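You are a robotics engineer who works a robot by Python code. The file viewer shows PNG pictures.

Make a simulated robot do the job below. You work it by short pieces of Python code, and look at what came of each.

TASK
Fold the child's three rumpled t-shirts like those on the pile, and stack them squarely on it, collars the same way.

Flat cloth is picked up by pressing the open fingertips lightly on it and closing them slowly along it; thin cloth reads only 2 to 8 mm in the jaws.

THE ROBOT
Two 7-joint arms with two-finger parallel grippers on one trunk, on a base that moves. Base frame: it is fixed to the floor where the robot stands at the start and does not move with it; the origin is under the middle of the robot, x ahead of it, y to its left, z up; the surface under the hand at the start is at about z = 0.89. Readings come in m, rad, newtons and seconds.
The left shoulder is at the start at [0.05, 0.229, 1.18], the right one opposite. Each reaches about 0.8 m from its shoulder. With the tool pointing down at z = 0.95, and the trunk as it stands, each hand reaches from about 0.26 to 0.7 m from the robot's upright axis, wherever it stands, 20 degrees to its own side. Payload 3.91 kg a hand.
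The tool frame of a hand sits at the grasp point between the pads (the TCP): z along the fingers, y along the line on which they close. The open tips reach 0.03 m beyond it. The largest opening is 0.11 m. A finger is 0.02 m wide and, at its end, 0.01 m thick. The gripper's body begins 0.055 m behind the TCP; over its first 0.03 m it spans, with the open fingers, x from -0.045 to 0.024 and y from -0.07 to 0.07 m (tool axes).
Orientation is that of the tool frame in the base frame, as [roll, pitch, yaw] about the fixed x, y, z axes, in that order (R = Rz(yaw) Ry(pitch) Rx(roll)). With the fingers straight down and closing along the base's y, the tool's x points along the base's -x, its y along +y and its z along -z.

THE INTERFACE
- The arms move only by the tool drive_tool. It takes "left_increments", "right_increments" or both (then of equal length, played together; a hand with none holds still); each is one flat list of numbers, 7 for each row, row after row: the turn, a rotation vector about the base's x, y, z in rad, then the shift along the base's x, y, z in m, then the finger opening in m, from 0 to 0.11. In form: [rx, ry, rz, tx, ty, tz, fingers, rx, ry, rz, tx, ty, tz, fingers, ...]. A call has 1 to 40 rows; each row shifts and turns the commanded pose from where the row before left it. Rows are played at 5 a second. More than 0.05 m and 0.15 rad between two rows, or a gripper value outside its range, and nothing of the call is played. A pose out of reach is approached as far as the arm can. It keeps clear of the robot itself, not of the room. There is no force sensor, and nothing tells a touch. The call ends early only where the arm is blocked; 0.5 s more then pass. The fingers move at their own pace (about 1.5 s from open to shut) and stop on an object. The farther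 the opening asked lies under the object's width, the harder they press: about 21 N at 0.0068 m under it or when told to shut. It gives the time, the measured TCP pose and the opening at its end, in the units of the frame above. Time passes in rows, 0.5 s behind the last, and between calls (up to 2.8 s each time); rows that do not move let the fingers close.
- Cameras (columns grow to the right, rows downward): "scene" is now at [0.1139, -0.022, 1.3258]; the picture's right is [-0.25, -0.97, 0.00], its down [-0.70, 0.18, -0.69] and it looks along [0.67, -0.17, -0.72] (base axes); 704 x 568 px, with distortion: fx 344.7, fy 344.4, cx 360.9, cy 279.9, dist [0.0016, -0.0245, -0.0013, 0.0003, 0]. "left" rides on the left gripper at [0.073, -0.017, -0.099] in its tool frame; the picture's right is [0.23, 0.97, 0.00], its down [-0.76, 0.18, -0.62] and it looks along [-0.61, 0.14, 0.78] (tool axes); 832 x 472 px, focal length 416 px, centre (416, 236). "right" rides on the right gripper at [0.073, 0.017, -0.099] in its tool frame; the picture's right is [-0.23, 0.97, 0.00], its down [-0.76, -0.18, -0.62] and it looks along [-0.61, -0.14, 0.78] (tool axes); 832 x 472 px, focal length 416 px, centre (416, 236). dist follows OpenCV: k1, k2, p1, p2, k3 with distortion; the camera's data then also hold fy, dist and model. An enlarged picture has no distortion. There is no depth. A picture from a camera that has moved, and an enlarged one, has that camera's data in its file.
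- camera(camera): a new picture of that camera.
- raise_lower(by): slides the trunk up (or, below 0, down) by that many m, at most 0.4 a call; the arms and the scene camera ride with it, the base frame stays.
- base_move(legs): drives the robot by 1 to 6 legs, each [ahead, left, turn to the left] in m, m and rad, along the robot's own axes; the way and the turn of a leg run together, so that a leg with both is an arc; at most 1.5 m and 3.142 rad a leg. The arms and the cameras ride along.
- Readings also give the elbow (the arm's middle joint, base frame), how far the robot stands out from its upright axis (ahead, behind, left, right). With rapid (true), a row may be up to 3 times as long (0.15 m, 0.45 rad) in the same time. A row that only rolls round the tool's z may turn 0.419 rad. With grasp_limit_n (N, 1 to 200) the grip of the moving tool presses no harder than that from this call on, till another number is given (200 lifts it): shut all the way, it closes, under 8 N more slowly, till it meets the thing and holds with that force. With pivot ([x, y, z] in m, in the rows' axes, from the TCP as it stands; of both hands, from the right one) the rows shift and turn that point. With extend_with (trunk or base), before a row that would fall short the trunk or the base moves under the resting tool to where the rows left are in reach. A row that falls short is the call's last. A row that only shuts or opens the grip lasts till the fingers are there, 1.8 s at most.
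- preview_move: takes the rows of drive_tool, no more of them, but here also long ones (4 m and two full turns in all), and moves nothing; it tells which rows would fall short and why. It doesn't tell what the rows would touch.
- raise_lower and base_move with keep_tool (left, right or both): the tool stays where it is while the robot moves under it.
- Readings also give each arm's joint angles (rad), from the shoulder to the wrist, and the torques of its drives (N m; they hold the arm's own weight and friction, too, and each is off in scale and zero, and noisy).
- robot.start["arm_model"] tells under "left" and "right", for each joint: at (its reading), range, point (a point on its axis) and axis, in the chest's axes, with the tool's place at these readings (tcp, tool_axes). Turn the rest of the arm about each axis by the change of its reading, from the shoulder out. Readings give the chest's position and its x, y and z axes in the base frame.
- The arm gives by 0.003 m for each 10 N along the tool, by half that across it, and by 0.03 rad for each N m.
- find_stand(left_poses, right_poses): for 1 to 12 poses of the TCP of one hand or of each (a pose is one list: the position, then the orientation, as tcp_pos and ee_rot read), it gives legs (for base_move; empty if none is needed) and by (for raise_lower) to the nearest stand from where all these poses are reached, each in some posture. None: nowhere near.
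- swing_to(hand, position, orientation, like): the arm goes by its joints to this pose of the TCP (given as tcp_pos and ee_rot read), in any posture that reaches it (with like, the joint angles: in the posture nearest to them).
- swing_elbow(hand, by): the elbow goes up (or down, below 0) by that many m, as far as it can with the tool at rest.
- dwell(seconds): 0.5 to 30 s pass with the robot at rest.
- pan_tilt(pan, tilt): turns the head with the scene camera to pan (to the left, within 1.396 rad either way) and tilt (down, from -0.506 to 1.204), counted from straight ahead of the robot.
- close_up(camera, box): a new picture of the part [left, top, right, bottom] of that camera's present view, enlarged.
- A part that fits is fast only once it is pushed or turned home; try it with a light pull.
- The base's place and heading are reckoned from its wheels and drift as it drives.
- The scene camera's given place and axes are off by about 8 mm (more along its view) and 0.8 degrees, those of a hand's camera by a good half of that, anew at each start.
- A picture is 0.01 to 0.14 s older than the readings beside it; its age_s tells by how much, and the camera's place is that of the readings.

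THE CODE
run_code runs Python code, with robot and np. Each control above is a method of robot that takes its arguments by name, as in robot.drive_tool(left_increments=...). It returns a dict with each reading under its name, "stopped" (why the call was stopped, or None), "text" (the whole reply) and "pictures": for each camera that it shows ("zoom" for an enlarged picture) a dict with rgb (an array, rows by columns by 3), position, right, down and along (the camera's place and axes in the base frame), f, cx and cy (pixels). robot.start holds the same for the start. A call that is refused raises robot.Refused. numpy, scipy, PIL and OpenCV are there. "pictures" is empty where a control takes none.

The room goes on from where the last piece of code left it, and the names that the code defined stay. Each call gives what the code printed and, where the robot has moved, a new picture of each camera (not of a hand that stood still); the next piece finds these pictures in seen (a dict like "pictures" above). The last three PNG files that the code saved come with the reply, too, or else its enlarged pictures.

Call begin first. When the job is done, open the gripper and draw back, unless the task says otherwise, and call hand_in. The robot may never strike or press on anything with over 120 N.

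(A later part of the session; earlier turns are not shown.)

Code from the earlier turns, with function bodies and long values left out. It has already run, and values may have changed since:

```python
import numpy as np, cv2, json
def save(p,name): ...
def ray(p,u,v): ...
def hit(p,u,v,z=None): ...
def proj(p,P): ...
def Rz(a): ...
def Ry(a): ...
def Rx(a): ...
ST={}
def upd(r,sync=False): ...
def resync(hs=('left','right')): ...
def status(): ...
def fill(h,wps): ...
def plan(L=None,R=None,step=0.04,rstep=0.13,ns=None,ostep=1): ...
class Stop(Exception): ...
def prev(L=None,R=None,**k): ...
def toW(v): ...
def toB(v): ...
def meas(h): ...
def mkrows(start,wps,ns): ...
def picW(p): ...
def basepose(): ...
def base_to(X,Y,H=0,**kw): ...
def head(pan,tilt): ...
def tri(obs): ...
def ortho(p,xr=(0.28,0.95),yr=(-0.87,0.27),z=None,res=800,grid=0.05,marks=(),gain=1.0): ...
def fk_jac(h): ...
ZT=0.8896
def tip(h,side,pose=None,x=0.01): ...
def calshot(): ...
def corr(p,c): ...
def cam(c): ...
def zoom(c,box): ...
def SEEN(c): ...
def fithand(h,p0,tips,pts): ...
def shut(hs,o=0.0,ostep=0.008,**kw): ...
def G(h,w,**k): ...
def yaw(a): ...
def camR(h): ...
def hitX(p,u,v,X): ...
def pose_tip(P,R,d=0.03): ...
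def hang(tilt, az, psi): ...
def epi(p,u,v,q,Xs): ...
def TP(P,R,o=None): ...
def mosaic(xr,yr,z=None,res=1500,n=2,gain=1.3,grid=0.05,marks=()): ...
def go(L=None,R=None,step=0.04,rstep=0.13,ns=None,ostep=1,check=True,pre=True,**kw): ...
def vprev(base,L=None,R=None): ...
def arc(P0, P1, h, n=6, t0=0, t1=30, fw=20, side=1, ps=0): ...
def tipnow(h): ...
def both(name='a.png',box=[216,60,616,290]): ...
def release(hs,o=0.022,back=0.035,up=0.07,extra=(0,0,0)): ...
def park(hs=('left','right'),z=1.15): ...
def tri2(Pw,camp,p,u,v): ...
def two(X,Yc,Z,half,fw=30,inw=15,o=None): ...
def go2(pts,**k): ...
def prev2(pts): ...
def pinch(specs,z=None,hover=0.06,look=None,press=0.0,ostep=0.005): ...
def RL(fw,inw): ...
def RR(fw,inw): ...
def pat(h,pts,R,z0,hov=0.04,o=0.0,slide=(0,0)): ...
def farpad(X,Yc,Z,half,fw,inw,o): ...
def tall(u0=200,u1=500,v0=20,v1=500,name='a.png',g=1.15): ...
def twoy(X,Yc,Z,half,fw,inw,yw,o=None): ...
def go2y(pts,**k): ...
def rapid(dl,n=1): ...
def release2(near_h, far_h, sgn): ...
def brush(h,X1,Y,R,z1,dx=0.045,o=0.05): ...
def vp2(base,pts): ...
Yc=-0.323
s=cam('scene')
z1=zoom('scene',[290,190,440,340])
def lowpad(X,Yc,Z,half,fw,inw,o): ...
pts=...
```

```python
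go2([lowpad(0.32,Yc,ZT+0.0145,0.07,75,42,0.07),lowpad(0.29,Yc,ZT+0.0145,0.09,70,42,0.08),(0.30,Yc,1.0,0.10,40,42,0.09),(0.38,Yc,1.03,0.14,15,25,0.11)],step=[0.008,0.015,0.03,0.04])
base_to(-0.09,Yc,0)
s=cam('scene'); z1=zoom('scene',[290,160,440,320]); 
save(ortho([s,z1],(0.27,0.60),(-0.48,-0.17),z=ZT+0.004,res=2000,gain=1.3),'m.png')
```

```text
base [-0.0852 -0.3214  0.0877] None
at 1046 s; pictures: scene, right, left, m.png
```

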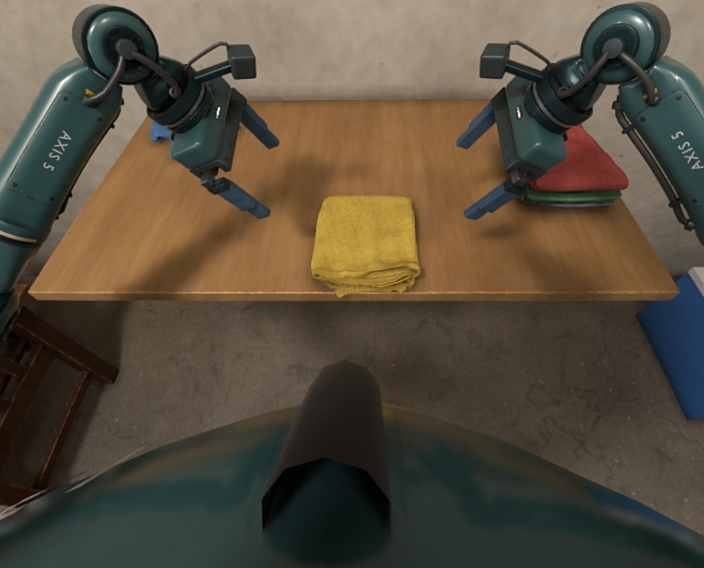

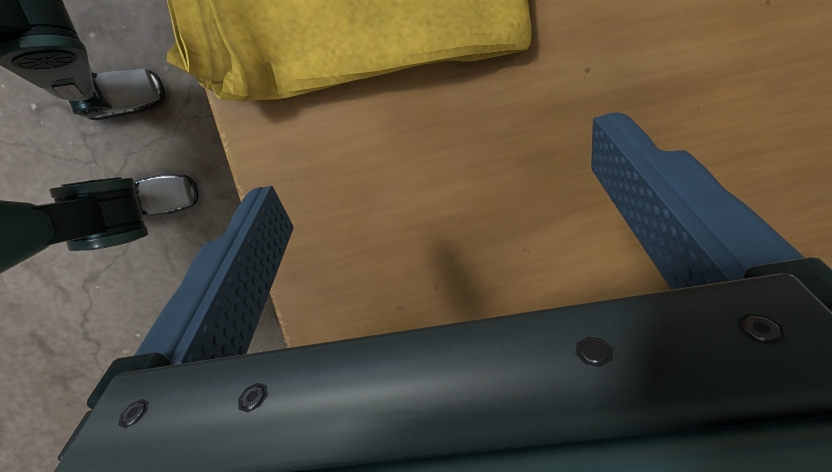

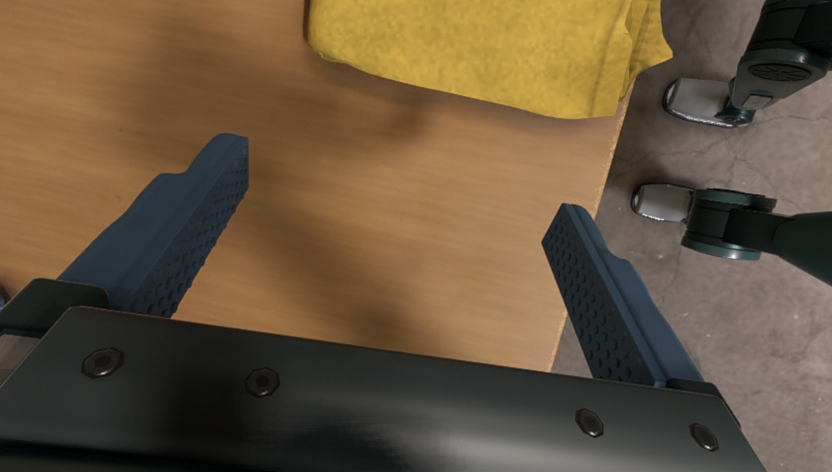

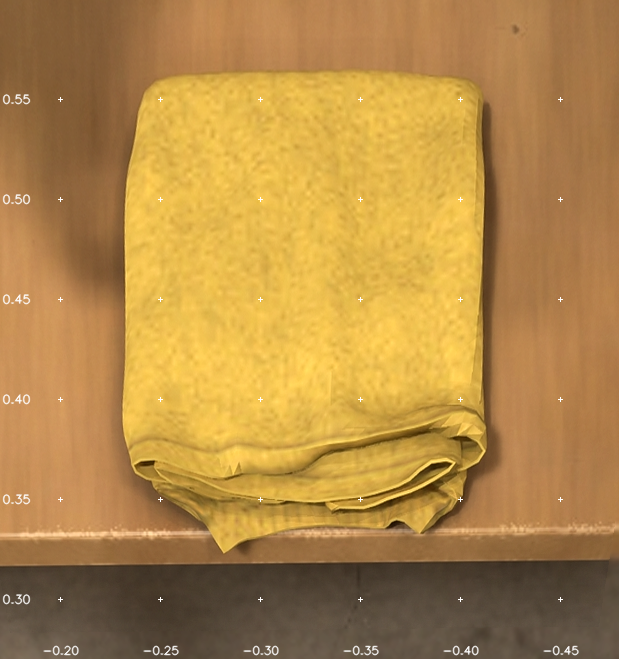

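```python
status()
for h in ('left','right'):
    r=upd(robot.swing_elbow(hand=h,by=0.15)); print(r['stopped'])
status()
pts=[(0.475,Yc,0.97,0.056,0,20,0.11),(0.475,Yc,0.925,0.056,0,20,0.11),(0.475,Yc,ZT+0.0135,0.056,0,20,0.11)]
go2(pts,step=[0.04,0.02,0.005]); 
go2([(0.414,Yc,ZT+0.0135,0.056,0,20,0.11)],step=0.004)
go2([(0.414,Yc,0.96,0.056,0,20,0.11),(0.36,Yc,1.03,0.16,15,28,0.09)],step=[0.015,0.04])
s=cam('scene'); z1=zoom('scene',[290,190,440,340]); 
save(ortho([s,z1],(0.24,0.57),(-0.48,-0.17),z=ZT+0.004,res=2000,gain=1.3),'m.png')
```

```text
left p [ 0.4329 -0.1715  1.0555] err [0. 0. 0.] rerr 0.000 open 0.11 q [ 0.93  0.59 -0.63  1.72 -1.93  1.64 -0.85] elb [0.19 0.05 1.07]
right p [ 0.4313 -0.4768  1.0556] err [0. 0. 0.] rerr 0.000 open 0.1101 q [ 0.94  0.62 -0.64  1.73 -1.91  1.62 -0.85] elb [ 0.11 -0.74  1.08]
t 1045.7 base [-0.117, -0.3112, -0.099] chest [-0.1198, -0.3112, 1.2192]
None
None
left p [ 0.4329 -0.1715  1.0554] err [ 0.      0.     -0.0001] rerr 0.002 open 0.11 q [ 1.53  0.84 -1.55  1.72 -1.49  1.08 -0.78] elb [0.19 0.11 1.22]
right p [ 0.4315 -0.477   1.0556] err [ 0.0001 -0.0002  0.    ] rerr 0.001 open 0.1101 q [ 1.57  0.87 -1.6   1.73 -1.47  1.05 -0.79] elb [ 0.1  -0.79  1.23]
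t 1049.5 base [-0.1167, -0.3113, -0.099] chest [-0.1232, -0.3108, 1.2304]
at 1058 s; pictures: scene, right, left, m.png
```

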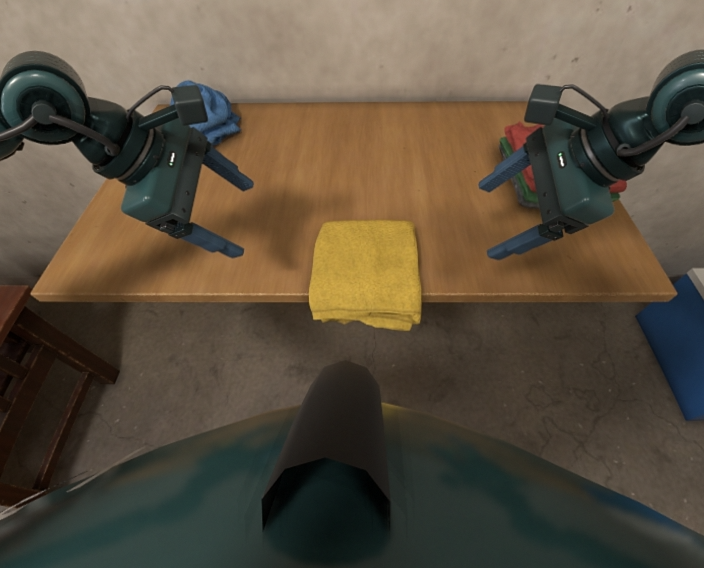

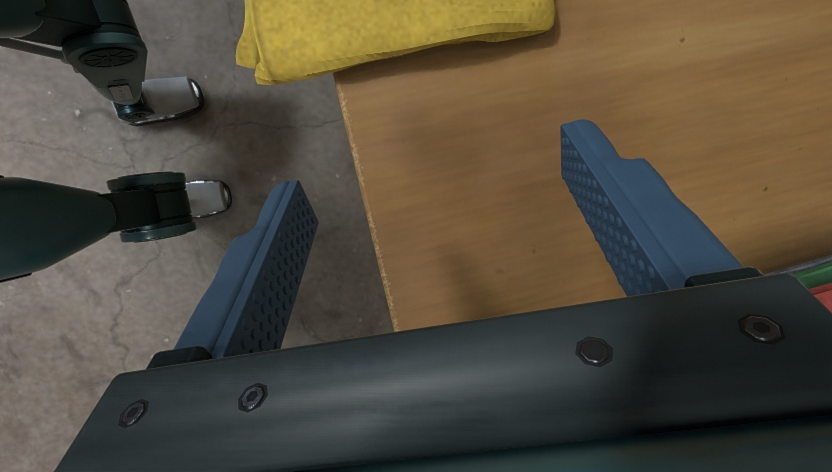

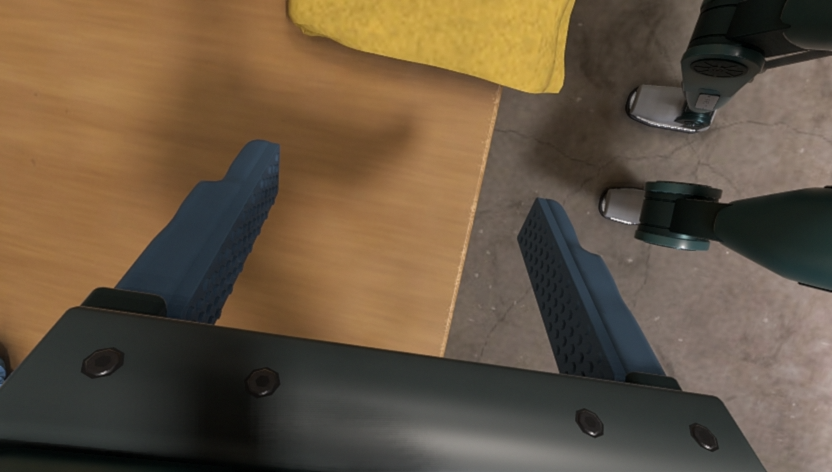

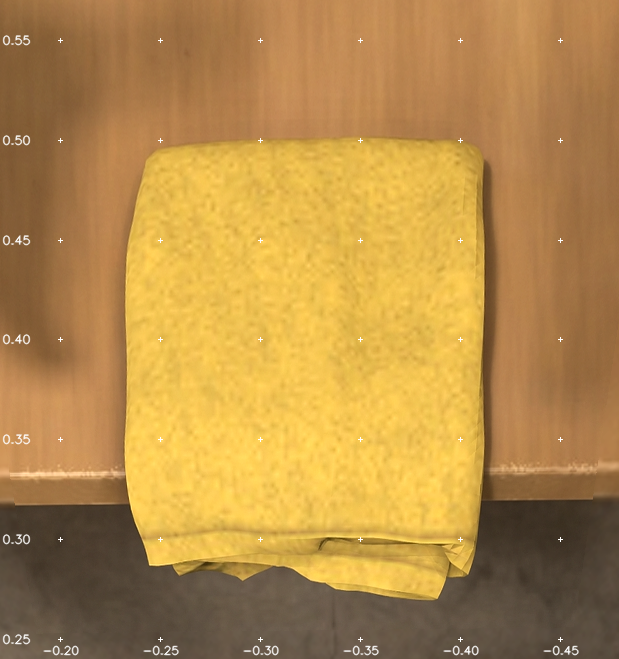

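```python
base_to(-0.19,Yc,0)
upd(robot.raise_lower(by=1.22-ST['chest position'][2]),True)
pts=[(0.26,Yc,1.0,0.12,40,42,0.11),(0.25,Yc,0.93,0.12,65,42,0.11),lowpad(0.25,Yc,ZT-0.06,0.11,75,42,0.11)]
print(prev2(pts+[lowpad(0.32,Yc,ZT-0.06,0.056,75,42,0.11),lowpad(0.32,Yc,ZT+0.003,0.056,75,42,0.05)]))
go2(pts,step=[0.04,0.03,0.02]); status()
both('a.png',[116,0,716,340])
```

```text
base [-0.1979 -0.3239  0.2023] None
every row is in reach
left p [ 0.2415 -0.1924  0.8879] err [-0.0012  0.0005 -0.0006] rerr 0.004 open 0.1096 q [ 0.07  0.82 -0.73  1.9  -2.88  0.   -1.02] elb [-0.1   0.13  1.  ]
right p [ 0.2435 -0.4532  0.8884] err [ 0.0008 -0.0002 -0.0001] rerr 0.005 open 0.1099 q [ 0.06  0.82 -0.73  1.89 -2.88 -0.01 -1.02] elb [-0.19 -0.76  1.  ]
t 1062.9 base [-0.2281, -0.2982, -0.098] chest [-0.2241, -0.302, 1.2186]
at 1063 s; pictures: scene, right, left, a.png
```

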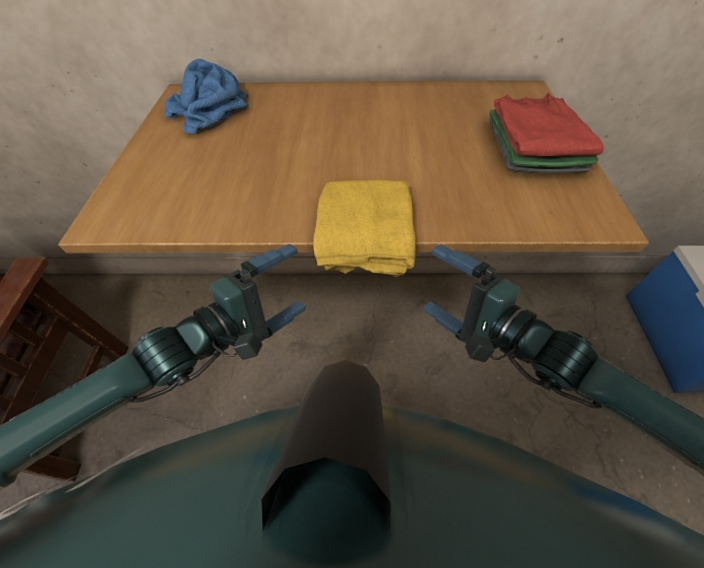

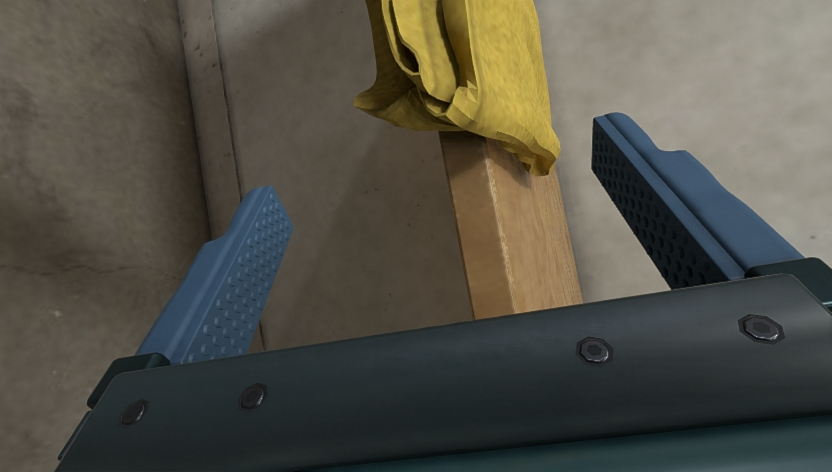

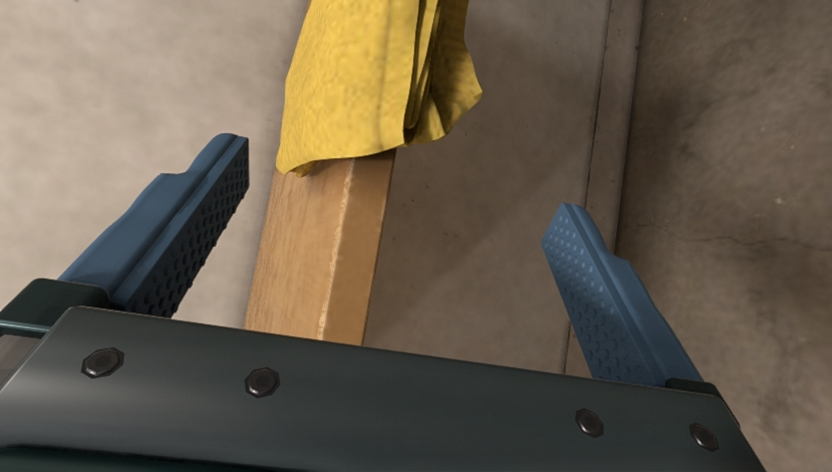

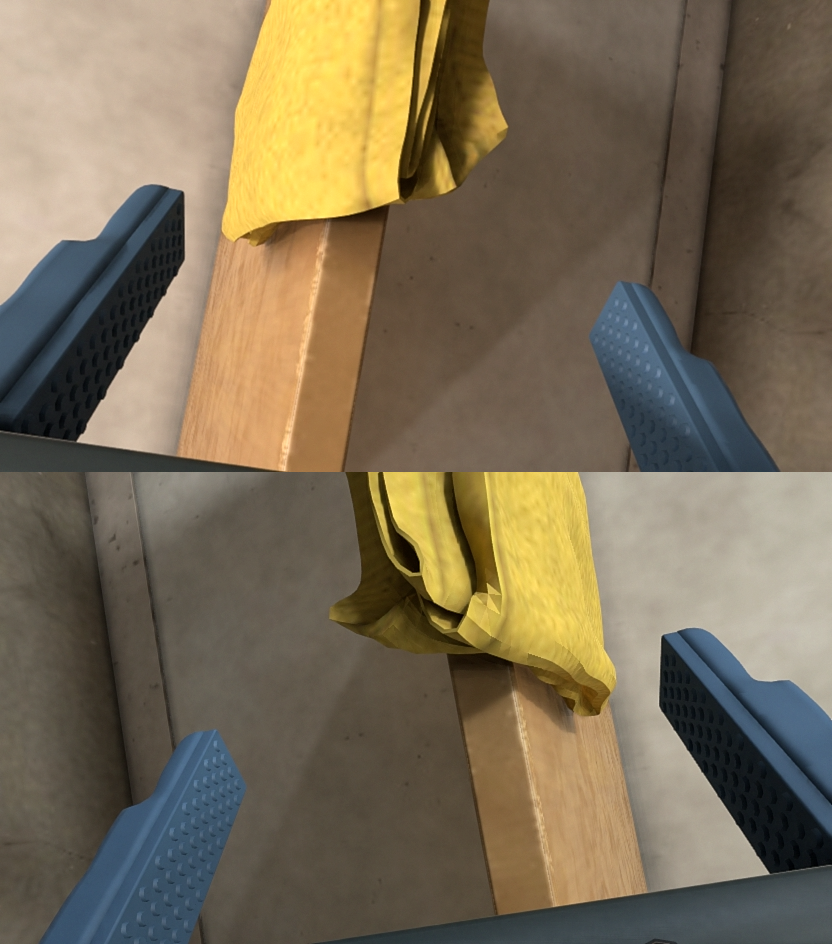

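```python
pl=cam('left'); pr=cam('right')
def hitY(p,u,v,Y):
    d=ray(p,u,v); o=p['position']; return o+d*(Y-o[1])/d[1]
z1=zoom('scene',[300,215,430,320]); save(np.clip(z1['rgb']*1.3,0,255).astype(np.uint8),'a.png')
for n,(p,u,v,Y) in {'Lpeak':(pl,481,93,-0.283),'Lsh':(pl,444,136,-0.256),'Lhem':(pl,405,145,-0.243),'Rpeak':(pr,354,105,-0.38),'Rsh':(pr,410,128,-0.398),'Rhem':(pr,446,115,-0.403)}.items():
    P=hitY(p,u,v,Y); print(n,(P-[0,0,ZT]).round(3),proj(z1,P)[0].round(0))
print('table',hitX(pl,367,300,0.333)-[0,0,ZT],hitX(pl,328,300,0.335)-[0,0,ZT],hitX(pr,468,280,0.333)-[0,0,ZT],hitX(pr,510,280,0.335)-[0,0,ZT])
for base in [(-0.2,Yc,0,1.22),(-0.26,Yc,0,1.22),(-0.26,Yc,0,1.1),(-0.3,Yc,0,1.15)]:
  for fw in (90,105):
    print(base,fw,vp2(base,[lowpad(0.29,Yc,ZT-0.06,0.08,85,42,0.11),lowpad(0.32,Yc,ZT-0.06,0.056,fw,42,0.11),lowpad(0.31,Yc,ZT+0.003,0.056,fw,42,0.05)])[:150])
```

```text
Lpeak [ 0.304 -0.283 -0.053] [232. 328.]
Lsh [ 0.305 -0.256 -0.037] [149. 298.]
Lhem [ 0.294 -0.243 -0.014] [100. 281.]
Rpeak [ 0.303 -0.38  -0.053] [518. 335.]
Rsh [ 0.307 -0.398 -0.028] [578. 280.]
Rhem [ 0.291 -0.403 -0.006] [604. 275.]
table [ 0.333  -0.1712 -0.0221] [ 0.335  -0.1685 -0.0028] [ 0.333  -0.4738 -0.0217] [ 0.335  -0.477  -0.0012]
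(-0.2, -0.323, 0, 1.22) 90 every row is in reach
(-0.2, -0.323, 0, 1.22) 105 every row is in reach
(-0.26, -0.323, 0, 1.22) 90 every row is in reach
(-0.26, -0.323, 0, 1.22) 105 every row is in reach
(-0.26, -0.323, 0, 1.1) 90 every row is in reach
(-0.26, -0.323, 0, 1.1) 105 every row is in reach
(-0.3, -0.323, 0, 1.15) 90 every row is in reach
(-0.3, -0.323, 0, 1.15) 105 every row is in reach
at 1063 s; pictures: scene, a.png
```

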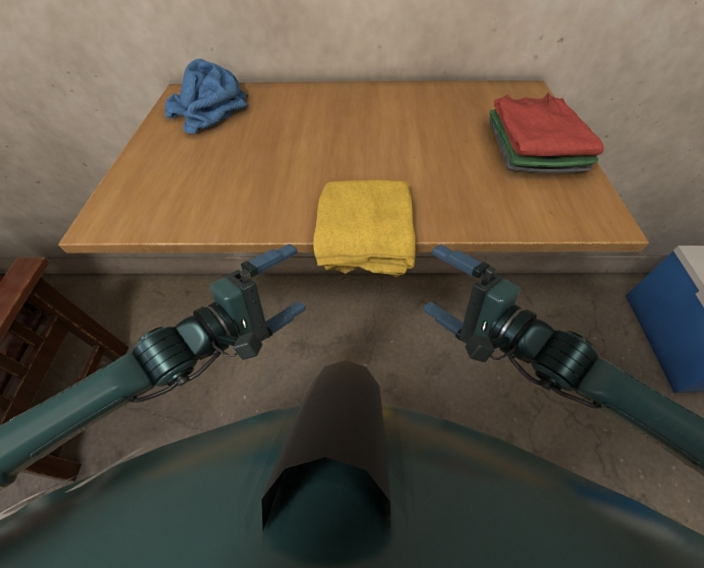

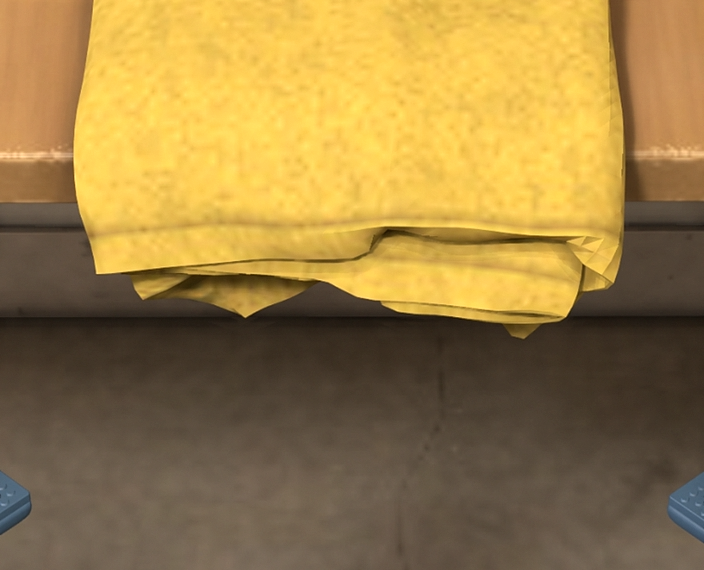

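```python
base_to(-0.26,Yc,0,keep_tool='both')
pts=[lowpad(0.27,Yc,ZT-0.075,0.11,92,42,0.11),lowpad(0.335,Yc,ZT-0.075,0.075,102,42,0.11),lowpad(0.338,Yc,ZT-0.072,0.056,102,42,0.11),lowpad(0.336,Yc,ZT-0.045,0.056,102,42,0.10)]
go2(pts,step=[0.02,0.012,0.008,0.006]); status()
both('a.png',[116,0,716,340])
pts=[lowpad(0.322,Yc,ZT-0.032,0.056,102,42,0.09),lowpad(0.317,Yc,ZT-0.02,0.056,100,42,0.08),lowpad(0.314,Yc,ZT-0.003,0.056,95,42,0.06)]
go2(pts,step=0.004); status()
both('b.png',[116,0,716,340])
```

```text
base [-0.2589 -0.3276  0.2023] None
left p [ 0.3043 -0.2486  0.8891] err [ 0.0005 -0.0017  0.0002] rerr 0.005 open 0.0997 q [ 0.54  0.51 -1.09  1.24 -2.51 -0.55 -1.58] elb [-0.05  0.04  0.98]
right p [ 0.3027 -0.3997  0.8877] err [-0.0011 -0.0007 -0.0012] rerr 0.005 open 0.1003 q [ 0.55  0.5  -1.12  1.25 -2.46 -0.54 -1.62] elb [-0.12 -0.68  0.98]
t 1068.9 base [-0.2906, -0.3, -0.097] chest [-0.2889, -0.2979, 1.2183]
left p [ 0.2893 -0.2485  0.9156] err [ 0.0001 -0.0016  0.0011] rerr 0.004 open 0.0598 q [ 0.48  0.59 -1.    1.48 -2.42 -0.3  -1.62] elb [-0.07  0.07  0.99]
right p [ 0.2879 -0.3996  0.9142] err [-0.0013 -0.0006 -0.0003] rerr 0.006 open 0.0605 q [ 0.48  0.58 -1.01  1.48 -2.36 -0.3  -1.68] elb [-0.15 -0.7   0.99]
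t 1071.4 base [-0.2906, -0.3, -0.097] chest [-0.2889, -0.2979, 1.2183]
at 1072 s; pictures: scene, right, left, a.png, b.png
```

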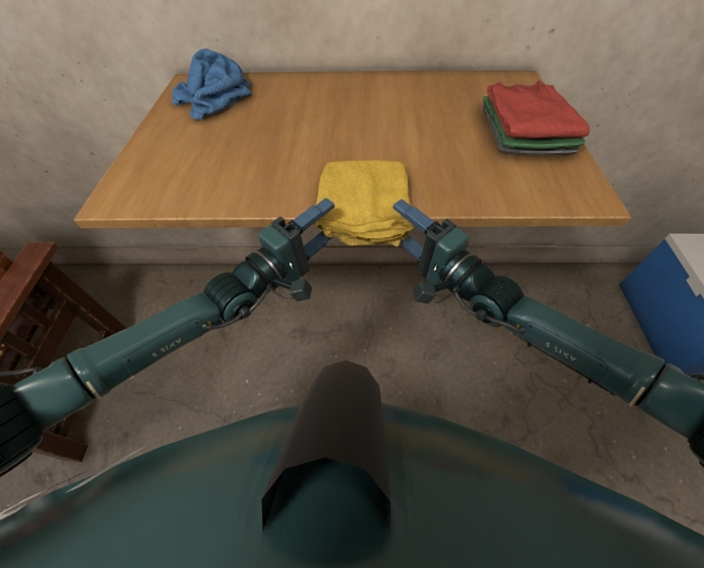

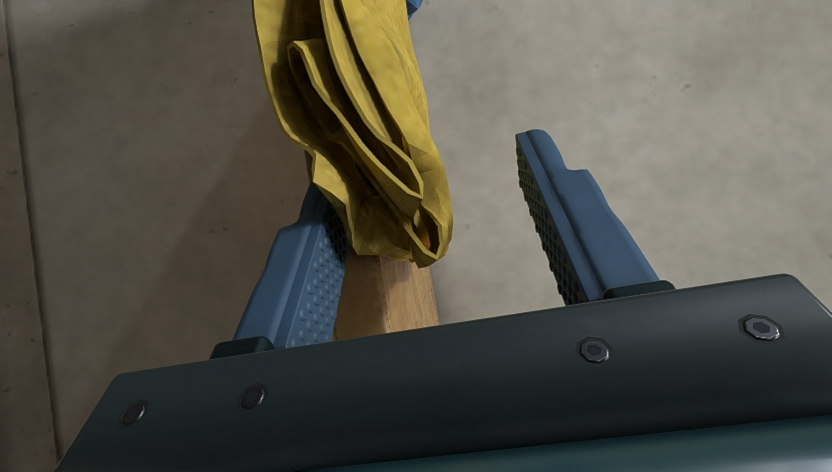

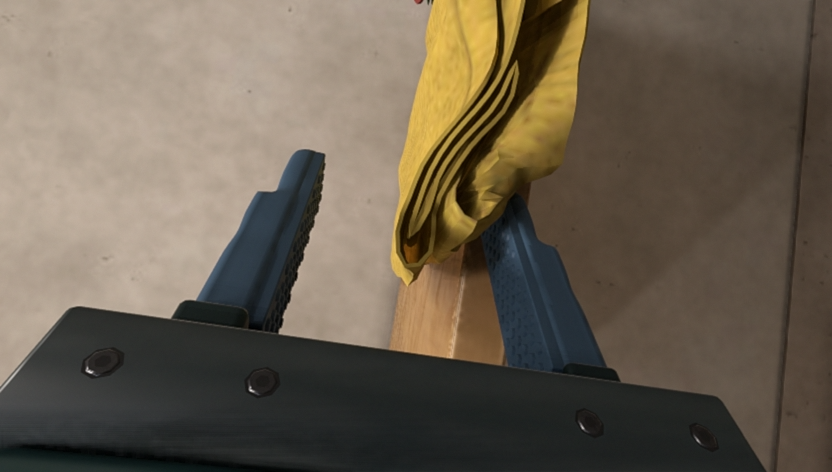

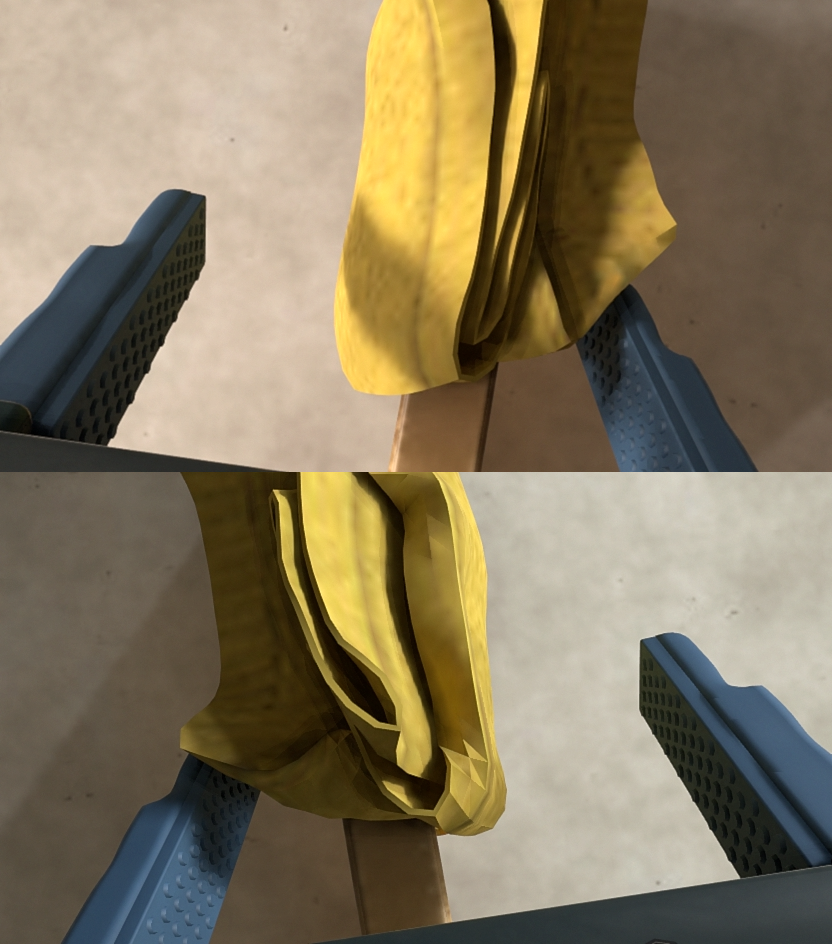

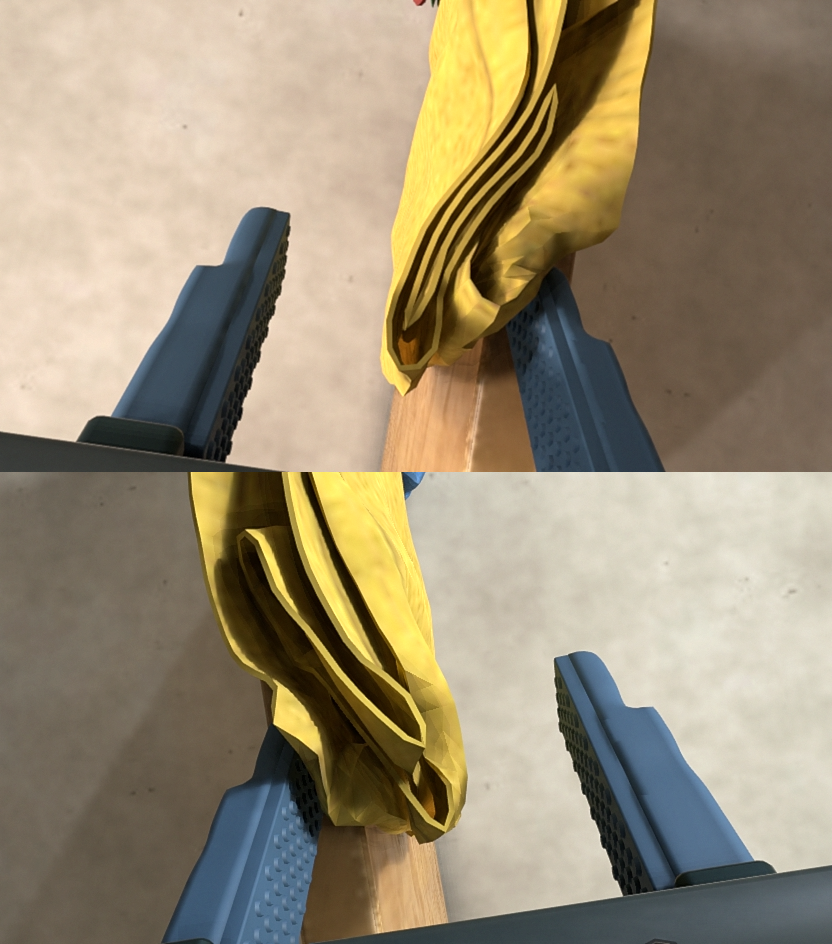

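```python
go2([lowpad(0.315,Yc,ZT-0.002,0.056,92,42,0.006),(0.315,Yc,ZT+0.001,0.056,92,42,0.0),(0.315,Yc,ZT+0.001,0.056,92,42,0.0)],ostep=0.005,ns=[0,1,2]); status()
both('b.png',[216,60,616,290])
```

```text
left p [ 0.2939 -0.2471  0.891 ] err [ 0.0012 -0.0001  0.0012] rerr 0.004 open 0.0084 q [ 0.51  0.57 -1.06  1.4  -2.41 -0.33 -1.57] elb [-0.06  0.06  0.99]
right p [ 0.2935 -0.3997  0.8896] err [ 0.0008 -0.0006 -0.0002] rerr 0.004 open 0.0085 q [ 0.51  0.56 -1.07  1.4  -2.36 -0.33 -1.63] elb [-0.14 -0.7   0.99]
t 1079.7 base [-0.2906, -0.3, -0.097] chest [-0.2896, -0.2991, 1.2179]
at 1080 s; pictures: scene, right, left, b.png
```

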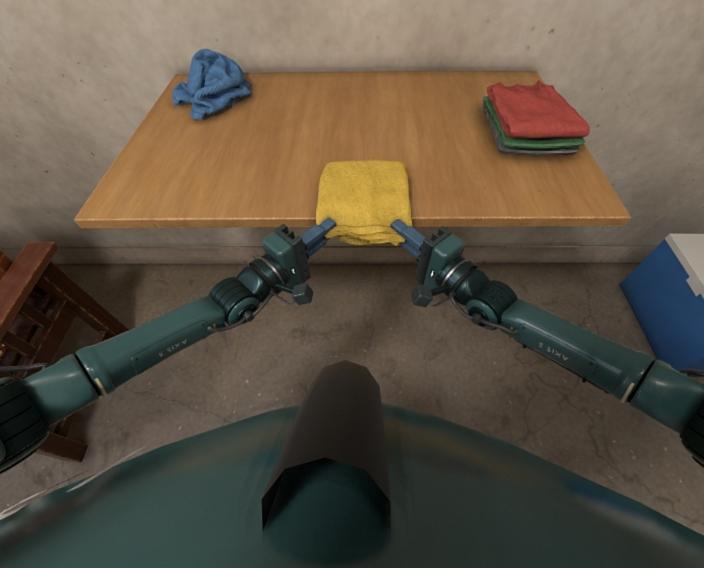

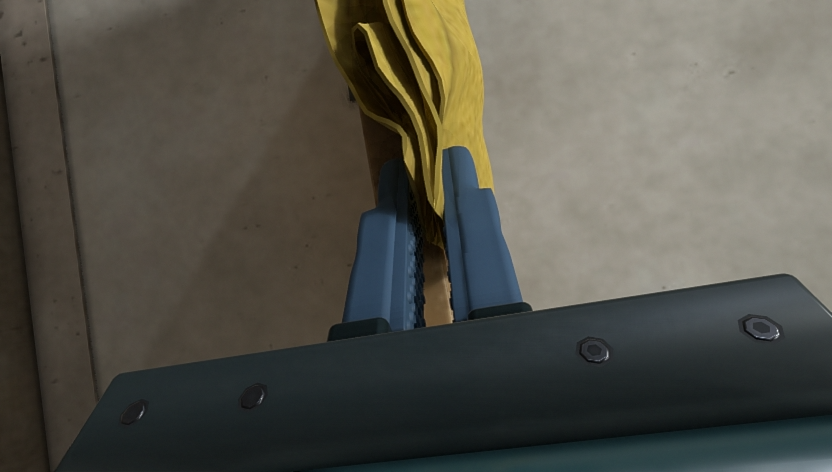

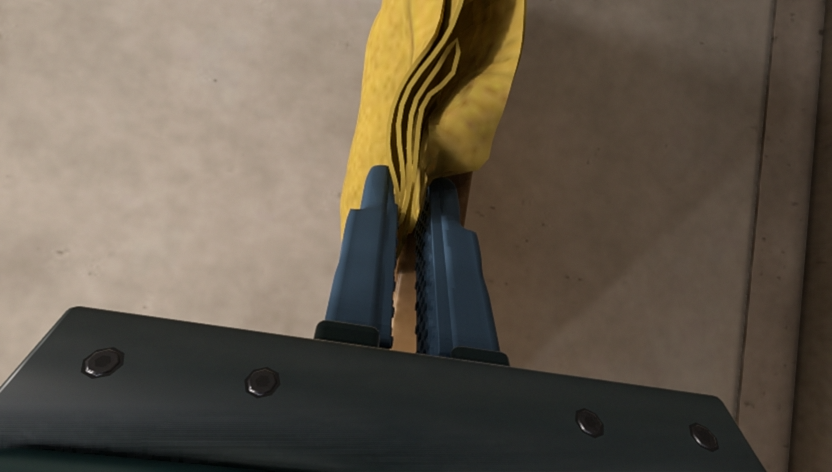

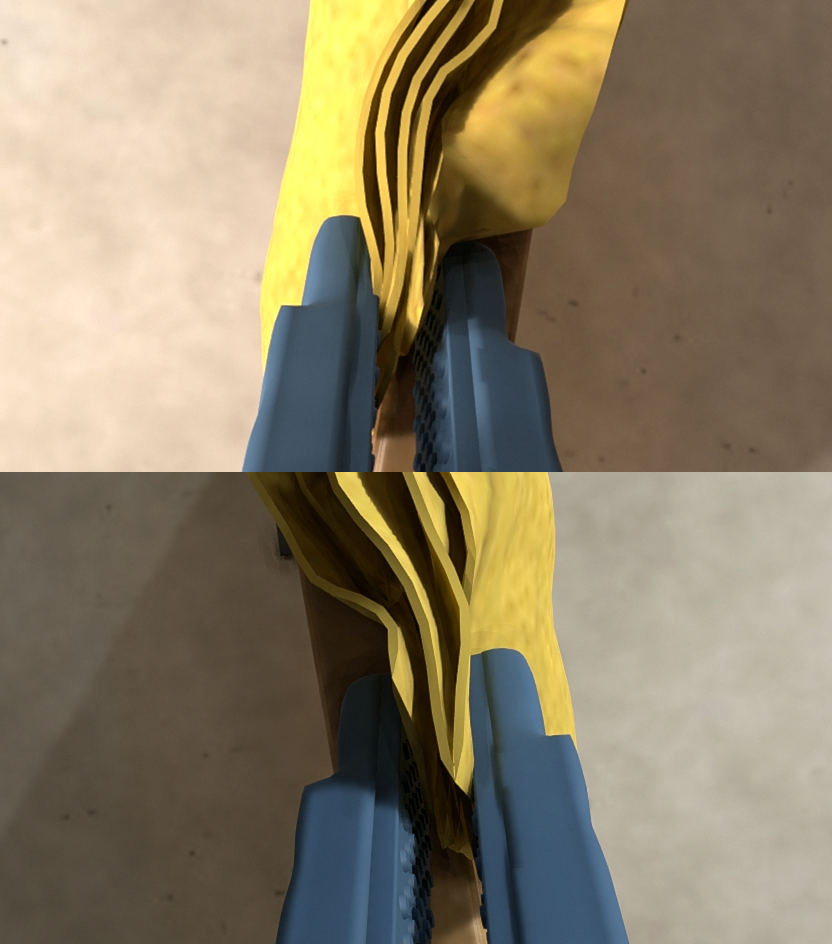

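```python
H=0.057
pts=[(0.312,Yc,0.915,H,84,42),(0.316,Yc,0.955,H,70,42),(0.35,Yc,1.02,H,42,42)]
print(prev2(pts)); go2(pts,step=0.012,rstep=0.08)
base_to(-0.14,Yc,0,keep_tool='both')
pts=[(0.41,Yc,1.062,H,20,42),(0.43,Yc,1.13,H,2,42),(0.43,Yc,1.19,H,0,42)]
print(prev2(pts)); go2(pts,step=0.015,rstep=0.08); status()
head(0,0.7)
```

```text
every row is in reach
base [-0.1403 -0.3231  0.0877] None
every row is in reach
left p [ 0.431  -0.246   1.2127] err [ 0.001  -0.0001  0.0004] rerr 0.006 open 0.0085 q [ 1.41  0.33 -0.7   1.13 -1.53  1.72 -0.78] elb [ 0.21 -0.02  1.18]
right p [ 0.4302 -0.4014  1.2117] err [ 0.0002 -0.0013 -0.0006] rerr 0.007 open 0.0082 q [ 1.39  0.31 -0.64  1.13 -1.58  1.77 -0.79] elb [ 0.15 -0.65  1.18]
t 1090.1 base [-0.1722, -0.3074, -0.099] chest [-0.1694, -0.3076, 1.2179]
at 1091 s; pictures: scene, right, left
```

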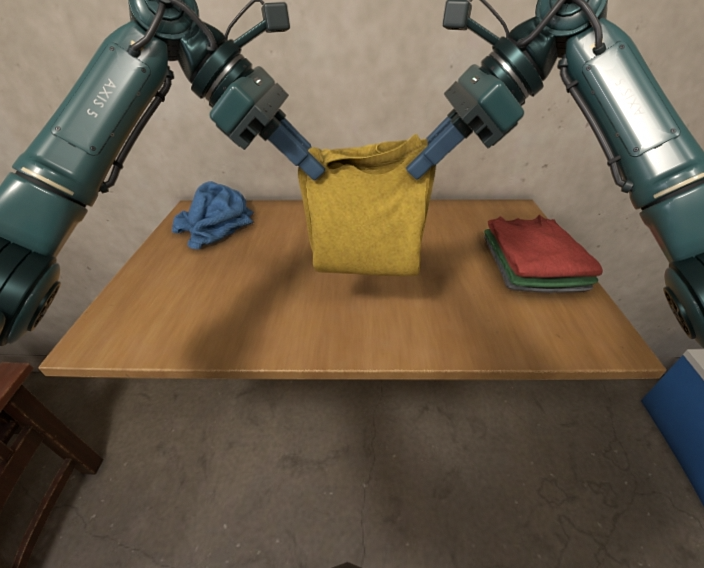

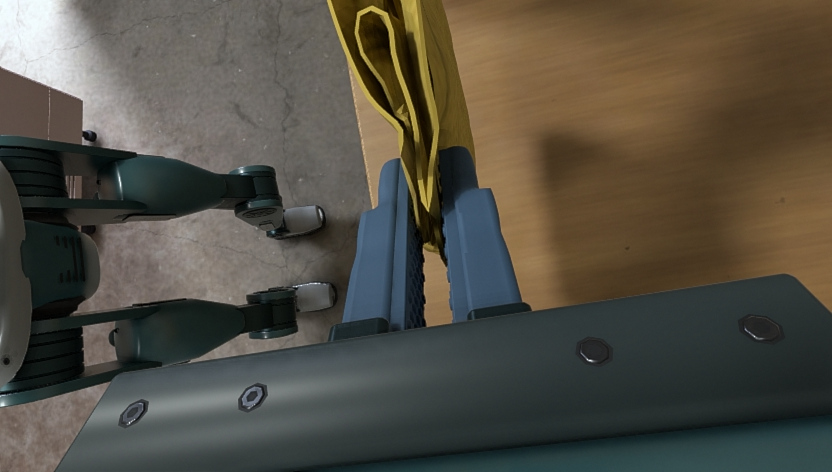

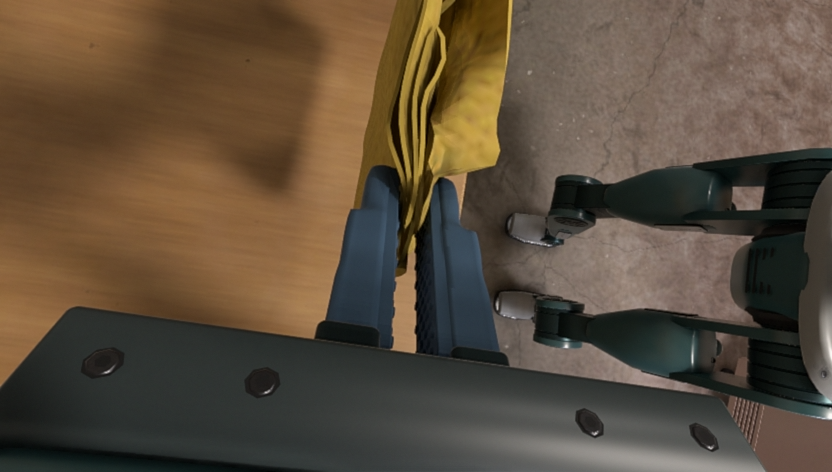

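```python
z1=zoom('scene',[270,120,470,290]); save(np.clip(z1['rgb']*1.3,0,255).astype(np.uint8),'a.png')
s=cam('scene')
for uv in [(315,270),(417,274),(366,274),(300,175),(435,170)]: print(uv,hitX(s,*uv,0.425).round(3))
z2=zoom('scene',[470,200,620,310]); save(np.clip(z2['rgb']*1.3,0,255).astype(np.uint8),'b.png')
```

```text
(315, 270) [ 0.425 -0.243  1.031]
(417, 274) [ 0.425 -0.405  1.024]
(366, 274) [ 0.425 -0.324  1.024]
(300, 175) [ 0.425 -0.238  1.188]
(435, 170) [ 0.425 -0.411  1.195]
at 1091 s; pictures: a.png, b.png
```

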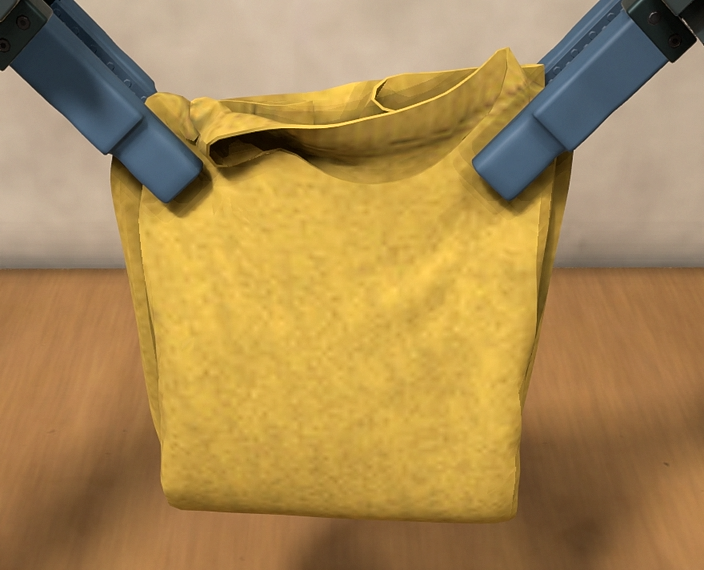

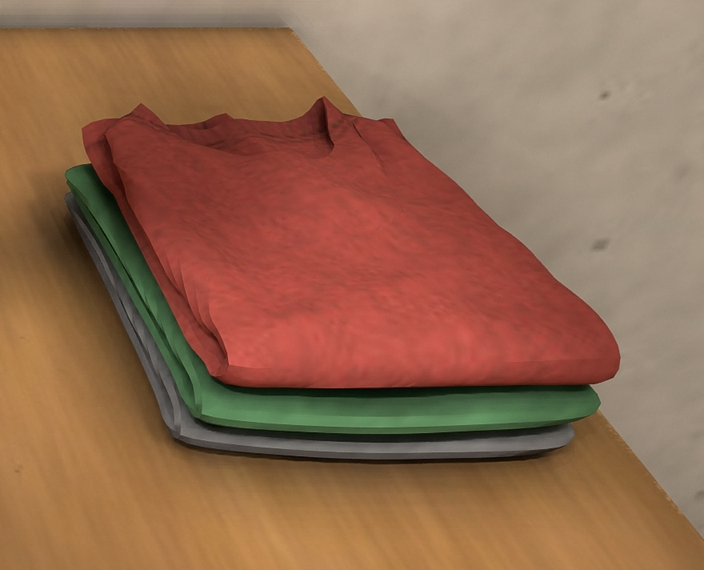

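```python
go2([(0.29,Yc,1.20,H,2,42)],step=0.015); status()
base_to(-0.02,-0.694,0); 
z3=zoom('scene',[270,170,470,331]); 
save(cam('scene')['rgb'],'a.png')
base_to(0.155,-0.694,0); status(); print(tipnow('left'),tipnow('right'))
head(0,0.85)
```

```text
left p [ 0.2877 -0.2472  1.2234] err [-0.0016 -0.0013  0.0011] rerr 0.003 open 0.0085 q [ 1.23  0.53 -0.59  1.84 -1.42  1.71 -0.34] elb [0.18 0.04 1.14]
right p [ 0.2893 -0.4029  1.2228] err [ 0.0001 -0.0028  0.0005] rerr 0.005 open 0.0082 q [ 1.23  0.54 -0.59  1.84 -1.42  1.71 -0.34] elb [ 0.1  -0.71  1.14]
t 1093.9 base [-0.1722, -0.3074, -0.099] chest [-0.1692, -0.3076, 1.2174]
base [-0.0153 -0.6956  0.0304] None
base [ 0.1449 -0.6947  0.4315] None
left p [ 0.5768 -0.6191  1.2236] err [0. 0. 0.] rerr 0.000 open 0.0085 q [ 1.24  0.53 -0.59  1.84 -1.42  1.71 -0.34] elb [ 0.43 -0.36  1.15]
right p [ 0.5793 -0.7742  1.2218] err [0. 0. 0.] rerr 0.000 open 0.0082 q [ 1.23  0.54 -0.59  1.84 -1.42  1.71 -0.34] elb [ 0.35 -1.11  1.14]
t 1099.7 base [0.0745, -0.7057, -0.093] chest [0.0777, -0.7064, 1.2182]
[ 0.5775 -0.6393  1.2014] [ 0.5801 -0.754   1.1996]
at 1101 s; pictures: scene, right, left, a.png
```

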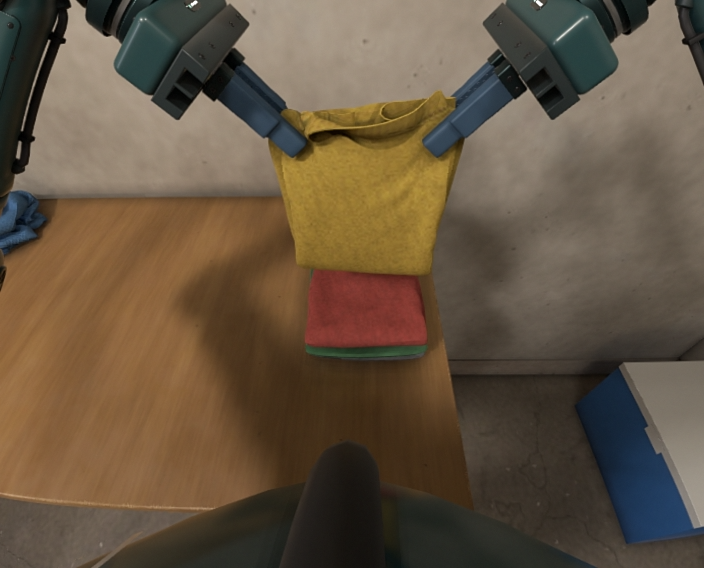

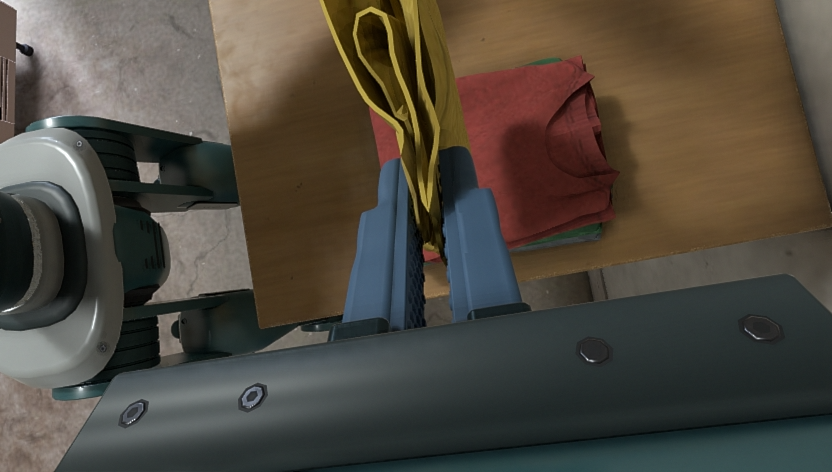

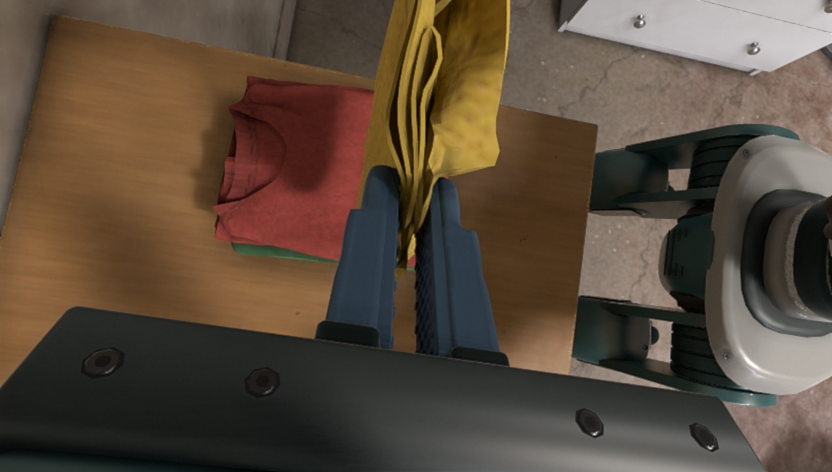

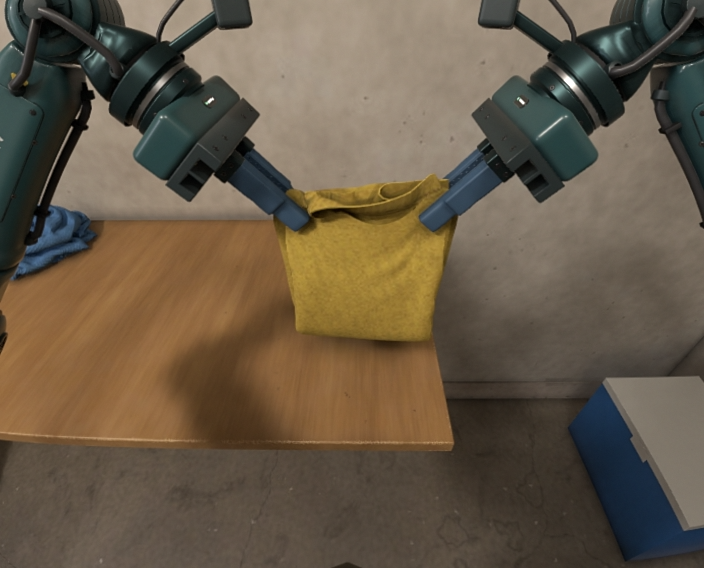

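```python
pl=cam('left'); pr=cam('right'); s=cam('scene')
print('neck',tri([(pl,285,150),(pr,546,124)]))
print('neck z2',tri([(pl,285,150),(z2,275,156)]))
print('peakL',tri([(pl,214,208),(pr,595,77),(z2,141,103)]))
print('peakR',tri([(pl,230,108),(pr,620,173),(z2,324,97)]))
z4=zoom('scene',[285,250,445,379]); save(np.clip(z4['rgb']*1.3,0,255).astype(np.uint8),'a.png')
save(np.hstack([ortho([q],(0.48,0.80),(-0.83,-0.57),z=0.952,res=1500,gain=1.3) for q in (z4,pl,pr)]),'m.png')
```

```text
neck (array([ 0.6648, -0.6921,  1.0126]), [0.0016, 0.0016])
neck z2 (array([ 0.6784, -0.6992,  0.9568]), [0.006, 0.006])
peakL (array([ 0.7291, -0.642 ,  0.9572]), [0.0025, 0.0021, 0.0007])
peakR (array([ 0.7311, -0.7339,  0.9606]), [0.002, 0.0017, 0.001])
at 1102 s; pictures: a.png, m.png
```

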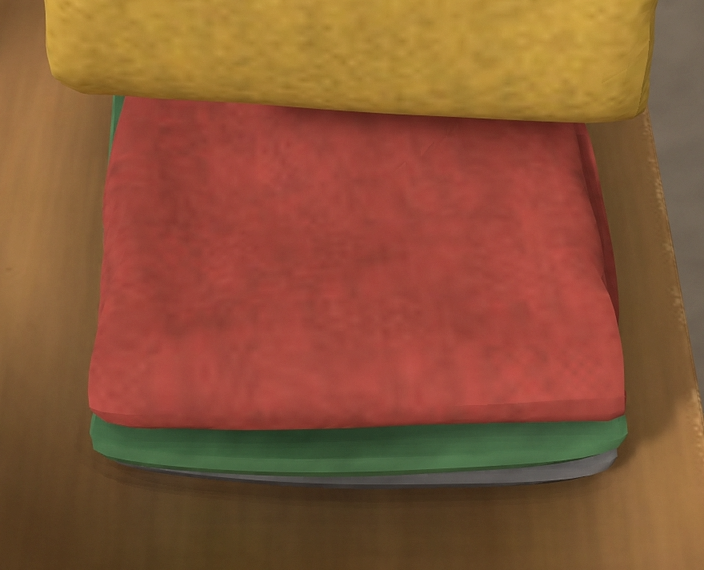

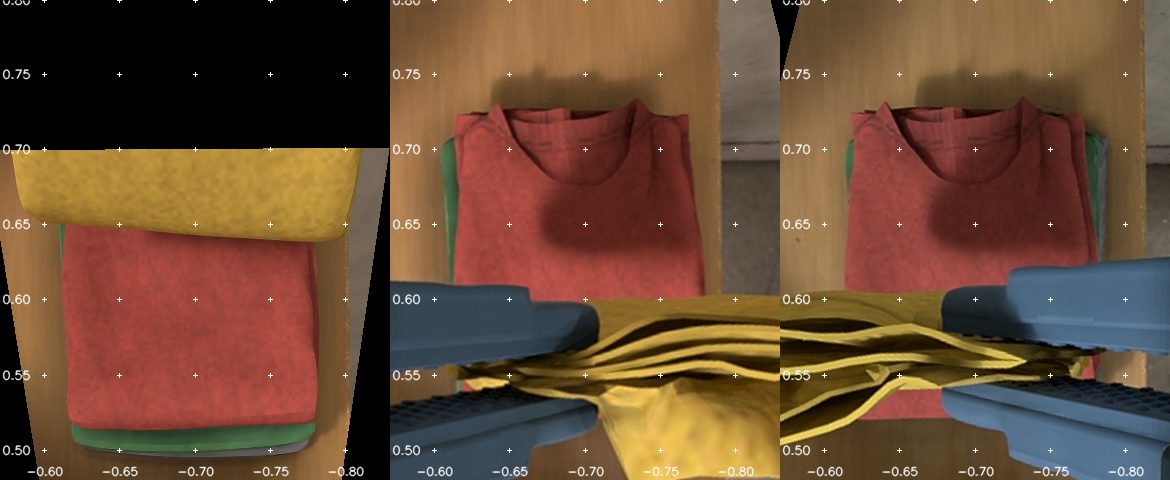

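```python
base_to(0.158,-0.694,0,keep_tool='both')
def two_s(X,Yc,Z,half,fw,inw,o=None,sk=(0,0,0)):
    sk=np.array(sk,float)/2
    return TP(np.array([X,Yc+half,Z])-sk,RL(fw,inw),o),TP(np.array([X,Yc-half,Z])+sk,RR(fw,inw),o)
def go2s(pts,**k):
    W=[two_s(*p) for p in pts]; return go(L=[w[0] for w in W],R=[w[1] for w in W],**k)
Yp=-0.696
path=[(0.575,Yp,1.108,H,-5,42),(0.62,Yp,1.08,H,-15,42),(0.66,Yp+0.001,1.04,H,-28,42),(0.683,Yp+0.002,1.0,H,-38,42),(0.69,Yp+0.002,0.975,H,-40,42),(0.712,Yp+0.002,1.0,H+0.035,-36,42)]
print(prev2([(0.535,Yp,1.118,H,0,42)]+path))
go2s([(0.535,Yp,1.16,H,0,42,None,(0,0,0.005)),(0.535,Yp,1.122,H,0,42,None,(0,0,0.005))],step=[0.012,0.006])
upd(robot.dwell(seconds=1)); status()
z4=zoom('scene',[265,230,465,391]); save(np.clip(z4['rgb']*1.3,0,255).astype(np.uint8),'a.png')
```

```text
base [ 0.1585 -0.6932  0.2596] None
every row is in reach
left p [ 0.5353 -0.6193  1.1418] err [ 0.0003 -0.0004  0.    ] rerr 0.006 open 0.0085 q [ 0.98  0.65 -0.6   2.12 -1.48  1.59 -0.3 ] elb [ 0.4  -0.33  1.09]
right p [ 0.535  -0.7731  1.1469] err [-0.     -0.      0.0001] rerr 0.006 open 0.0082 q [ 0.98  0.65 -0.59  2.12 -1.46  1.6  -0.3 ] elb [ 0.32 -1.14  1.09]
t 1107.3 base [0.088, -0.7056, -0.096] chest [0.0894, -0.7066, 1.2176]
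at 1107 s; pictures: scene, right, left, a.png
```

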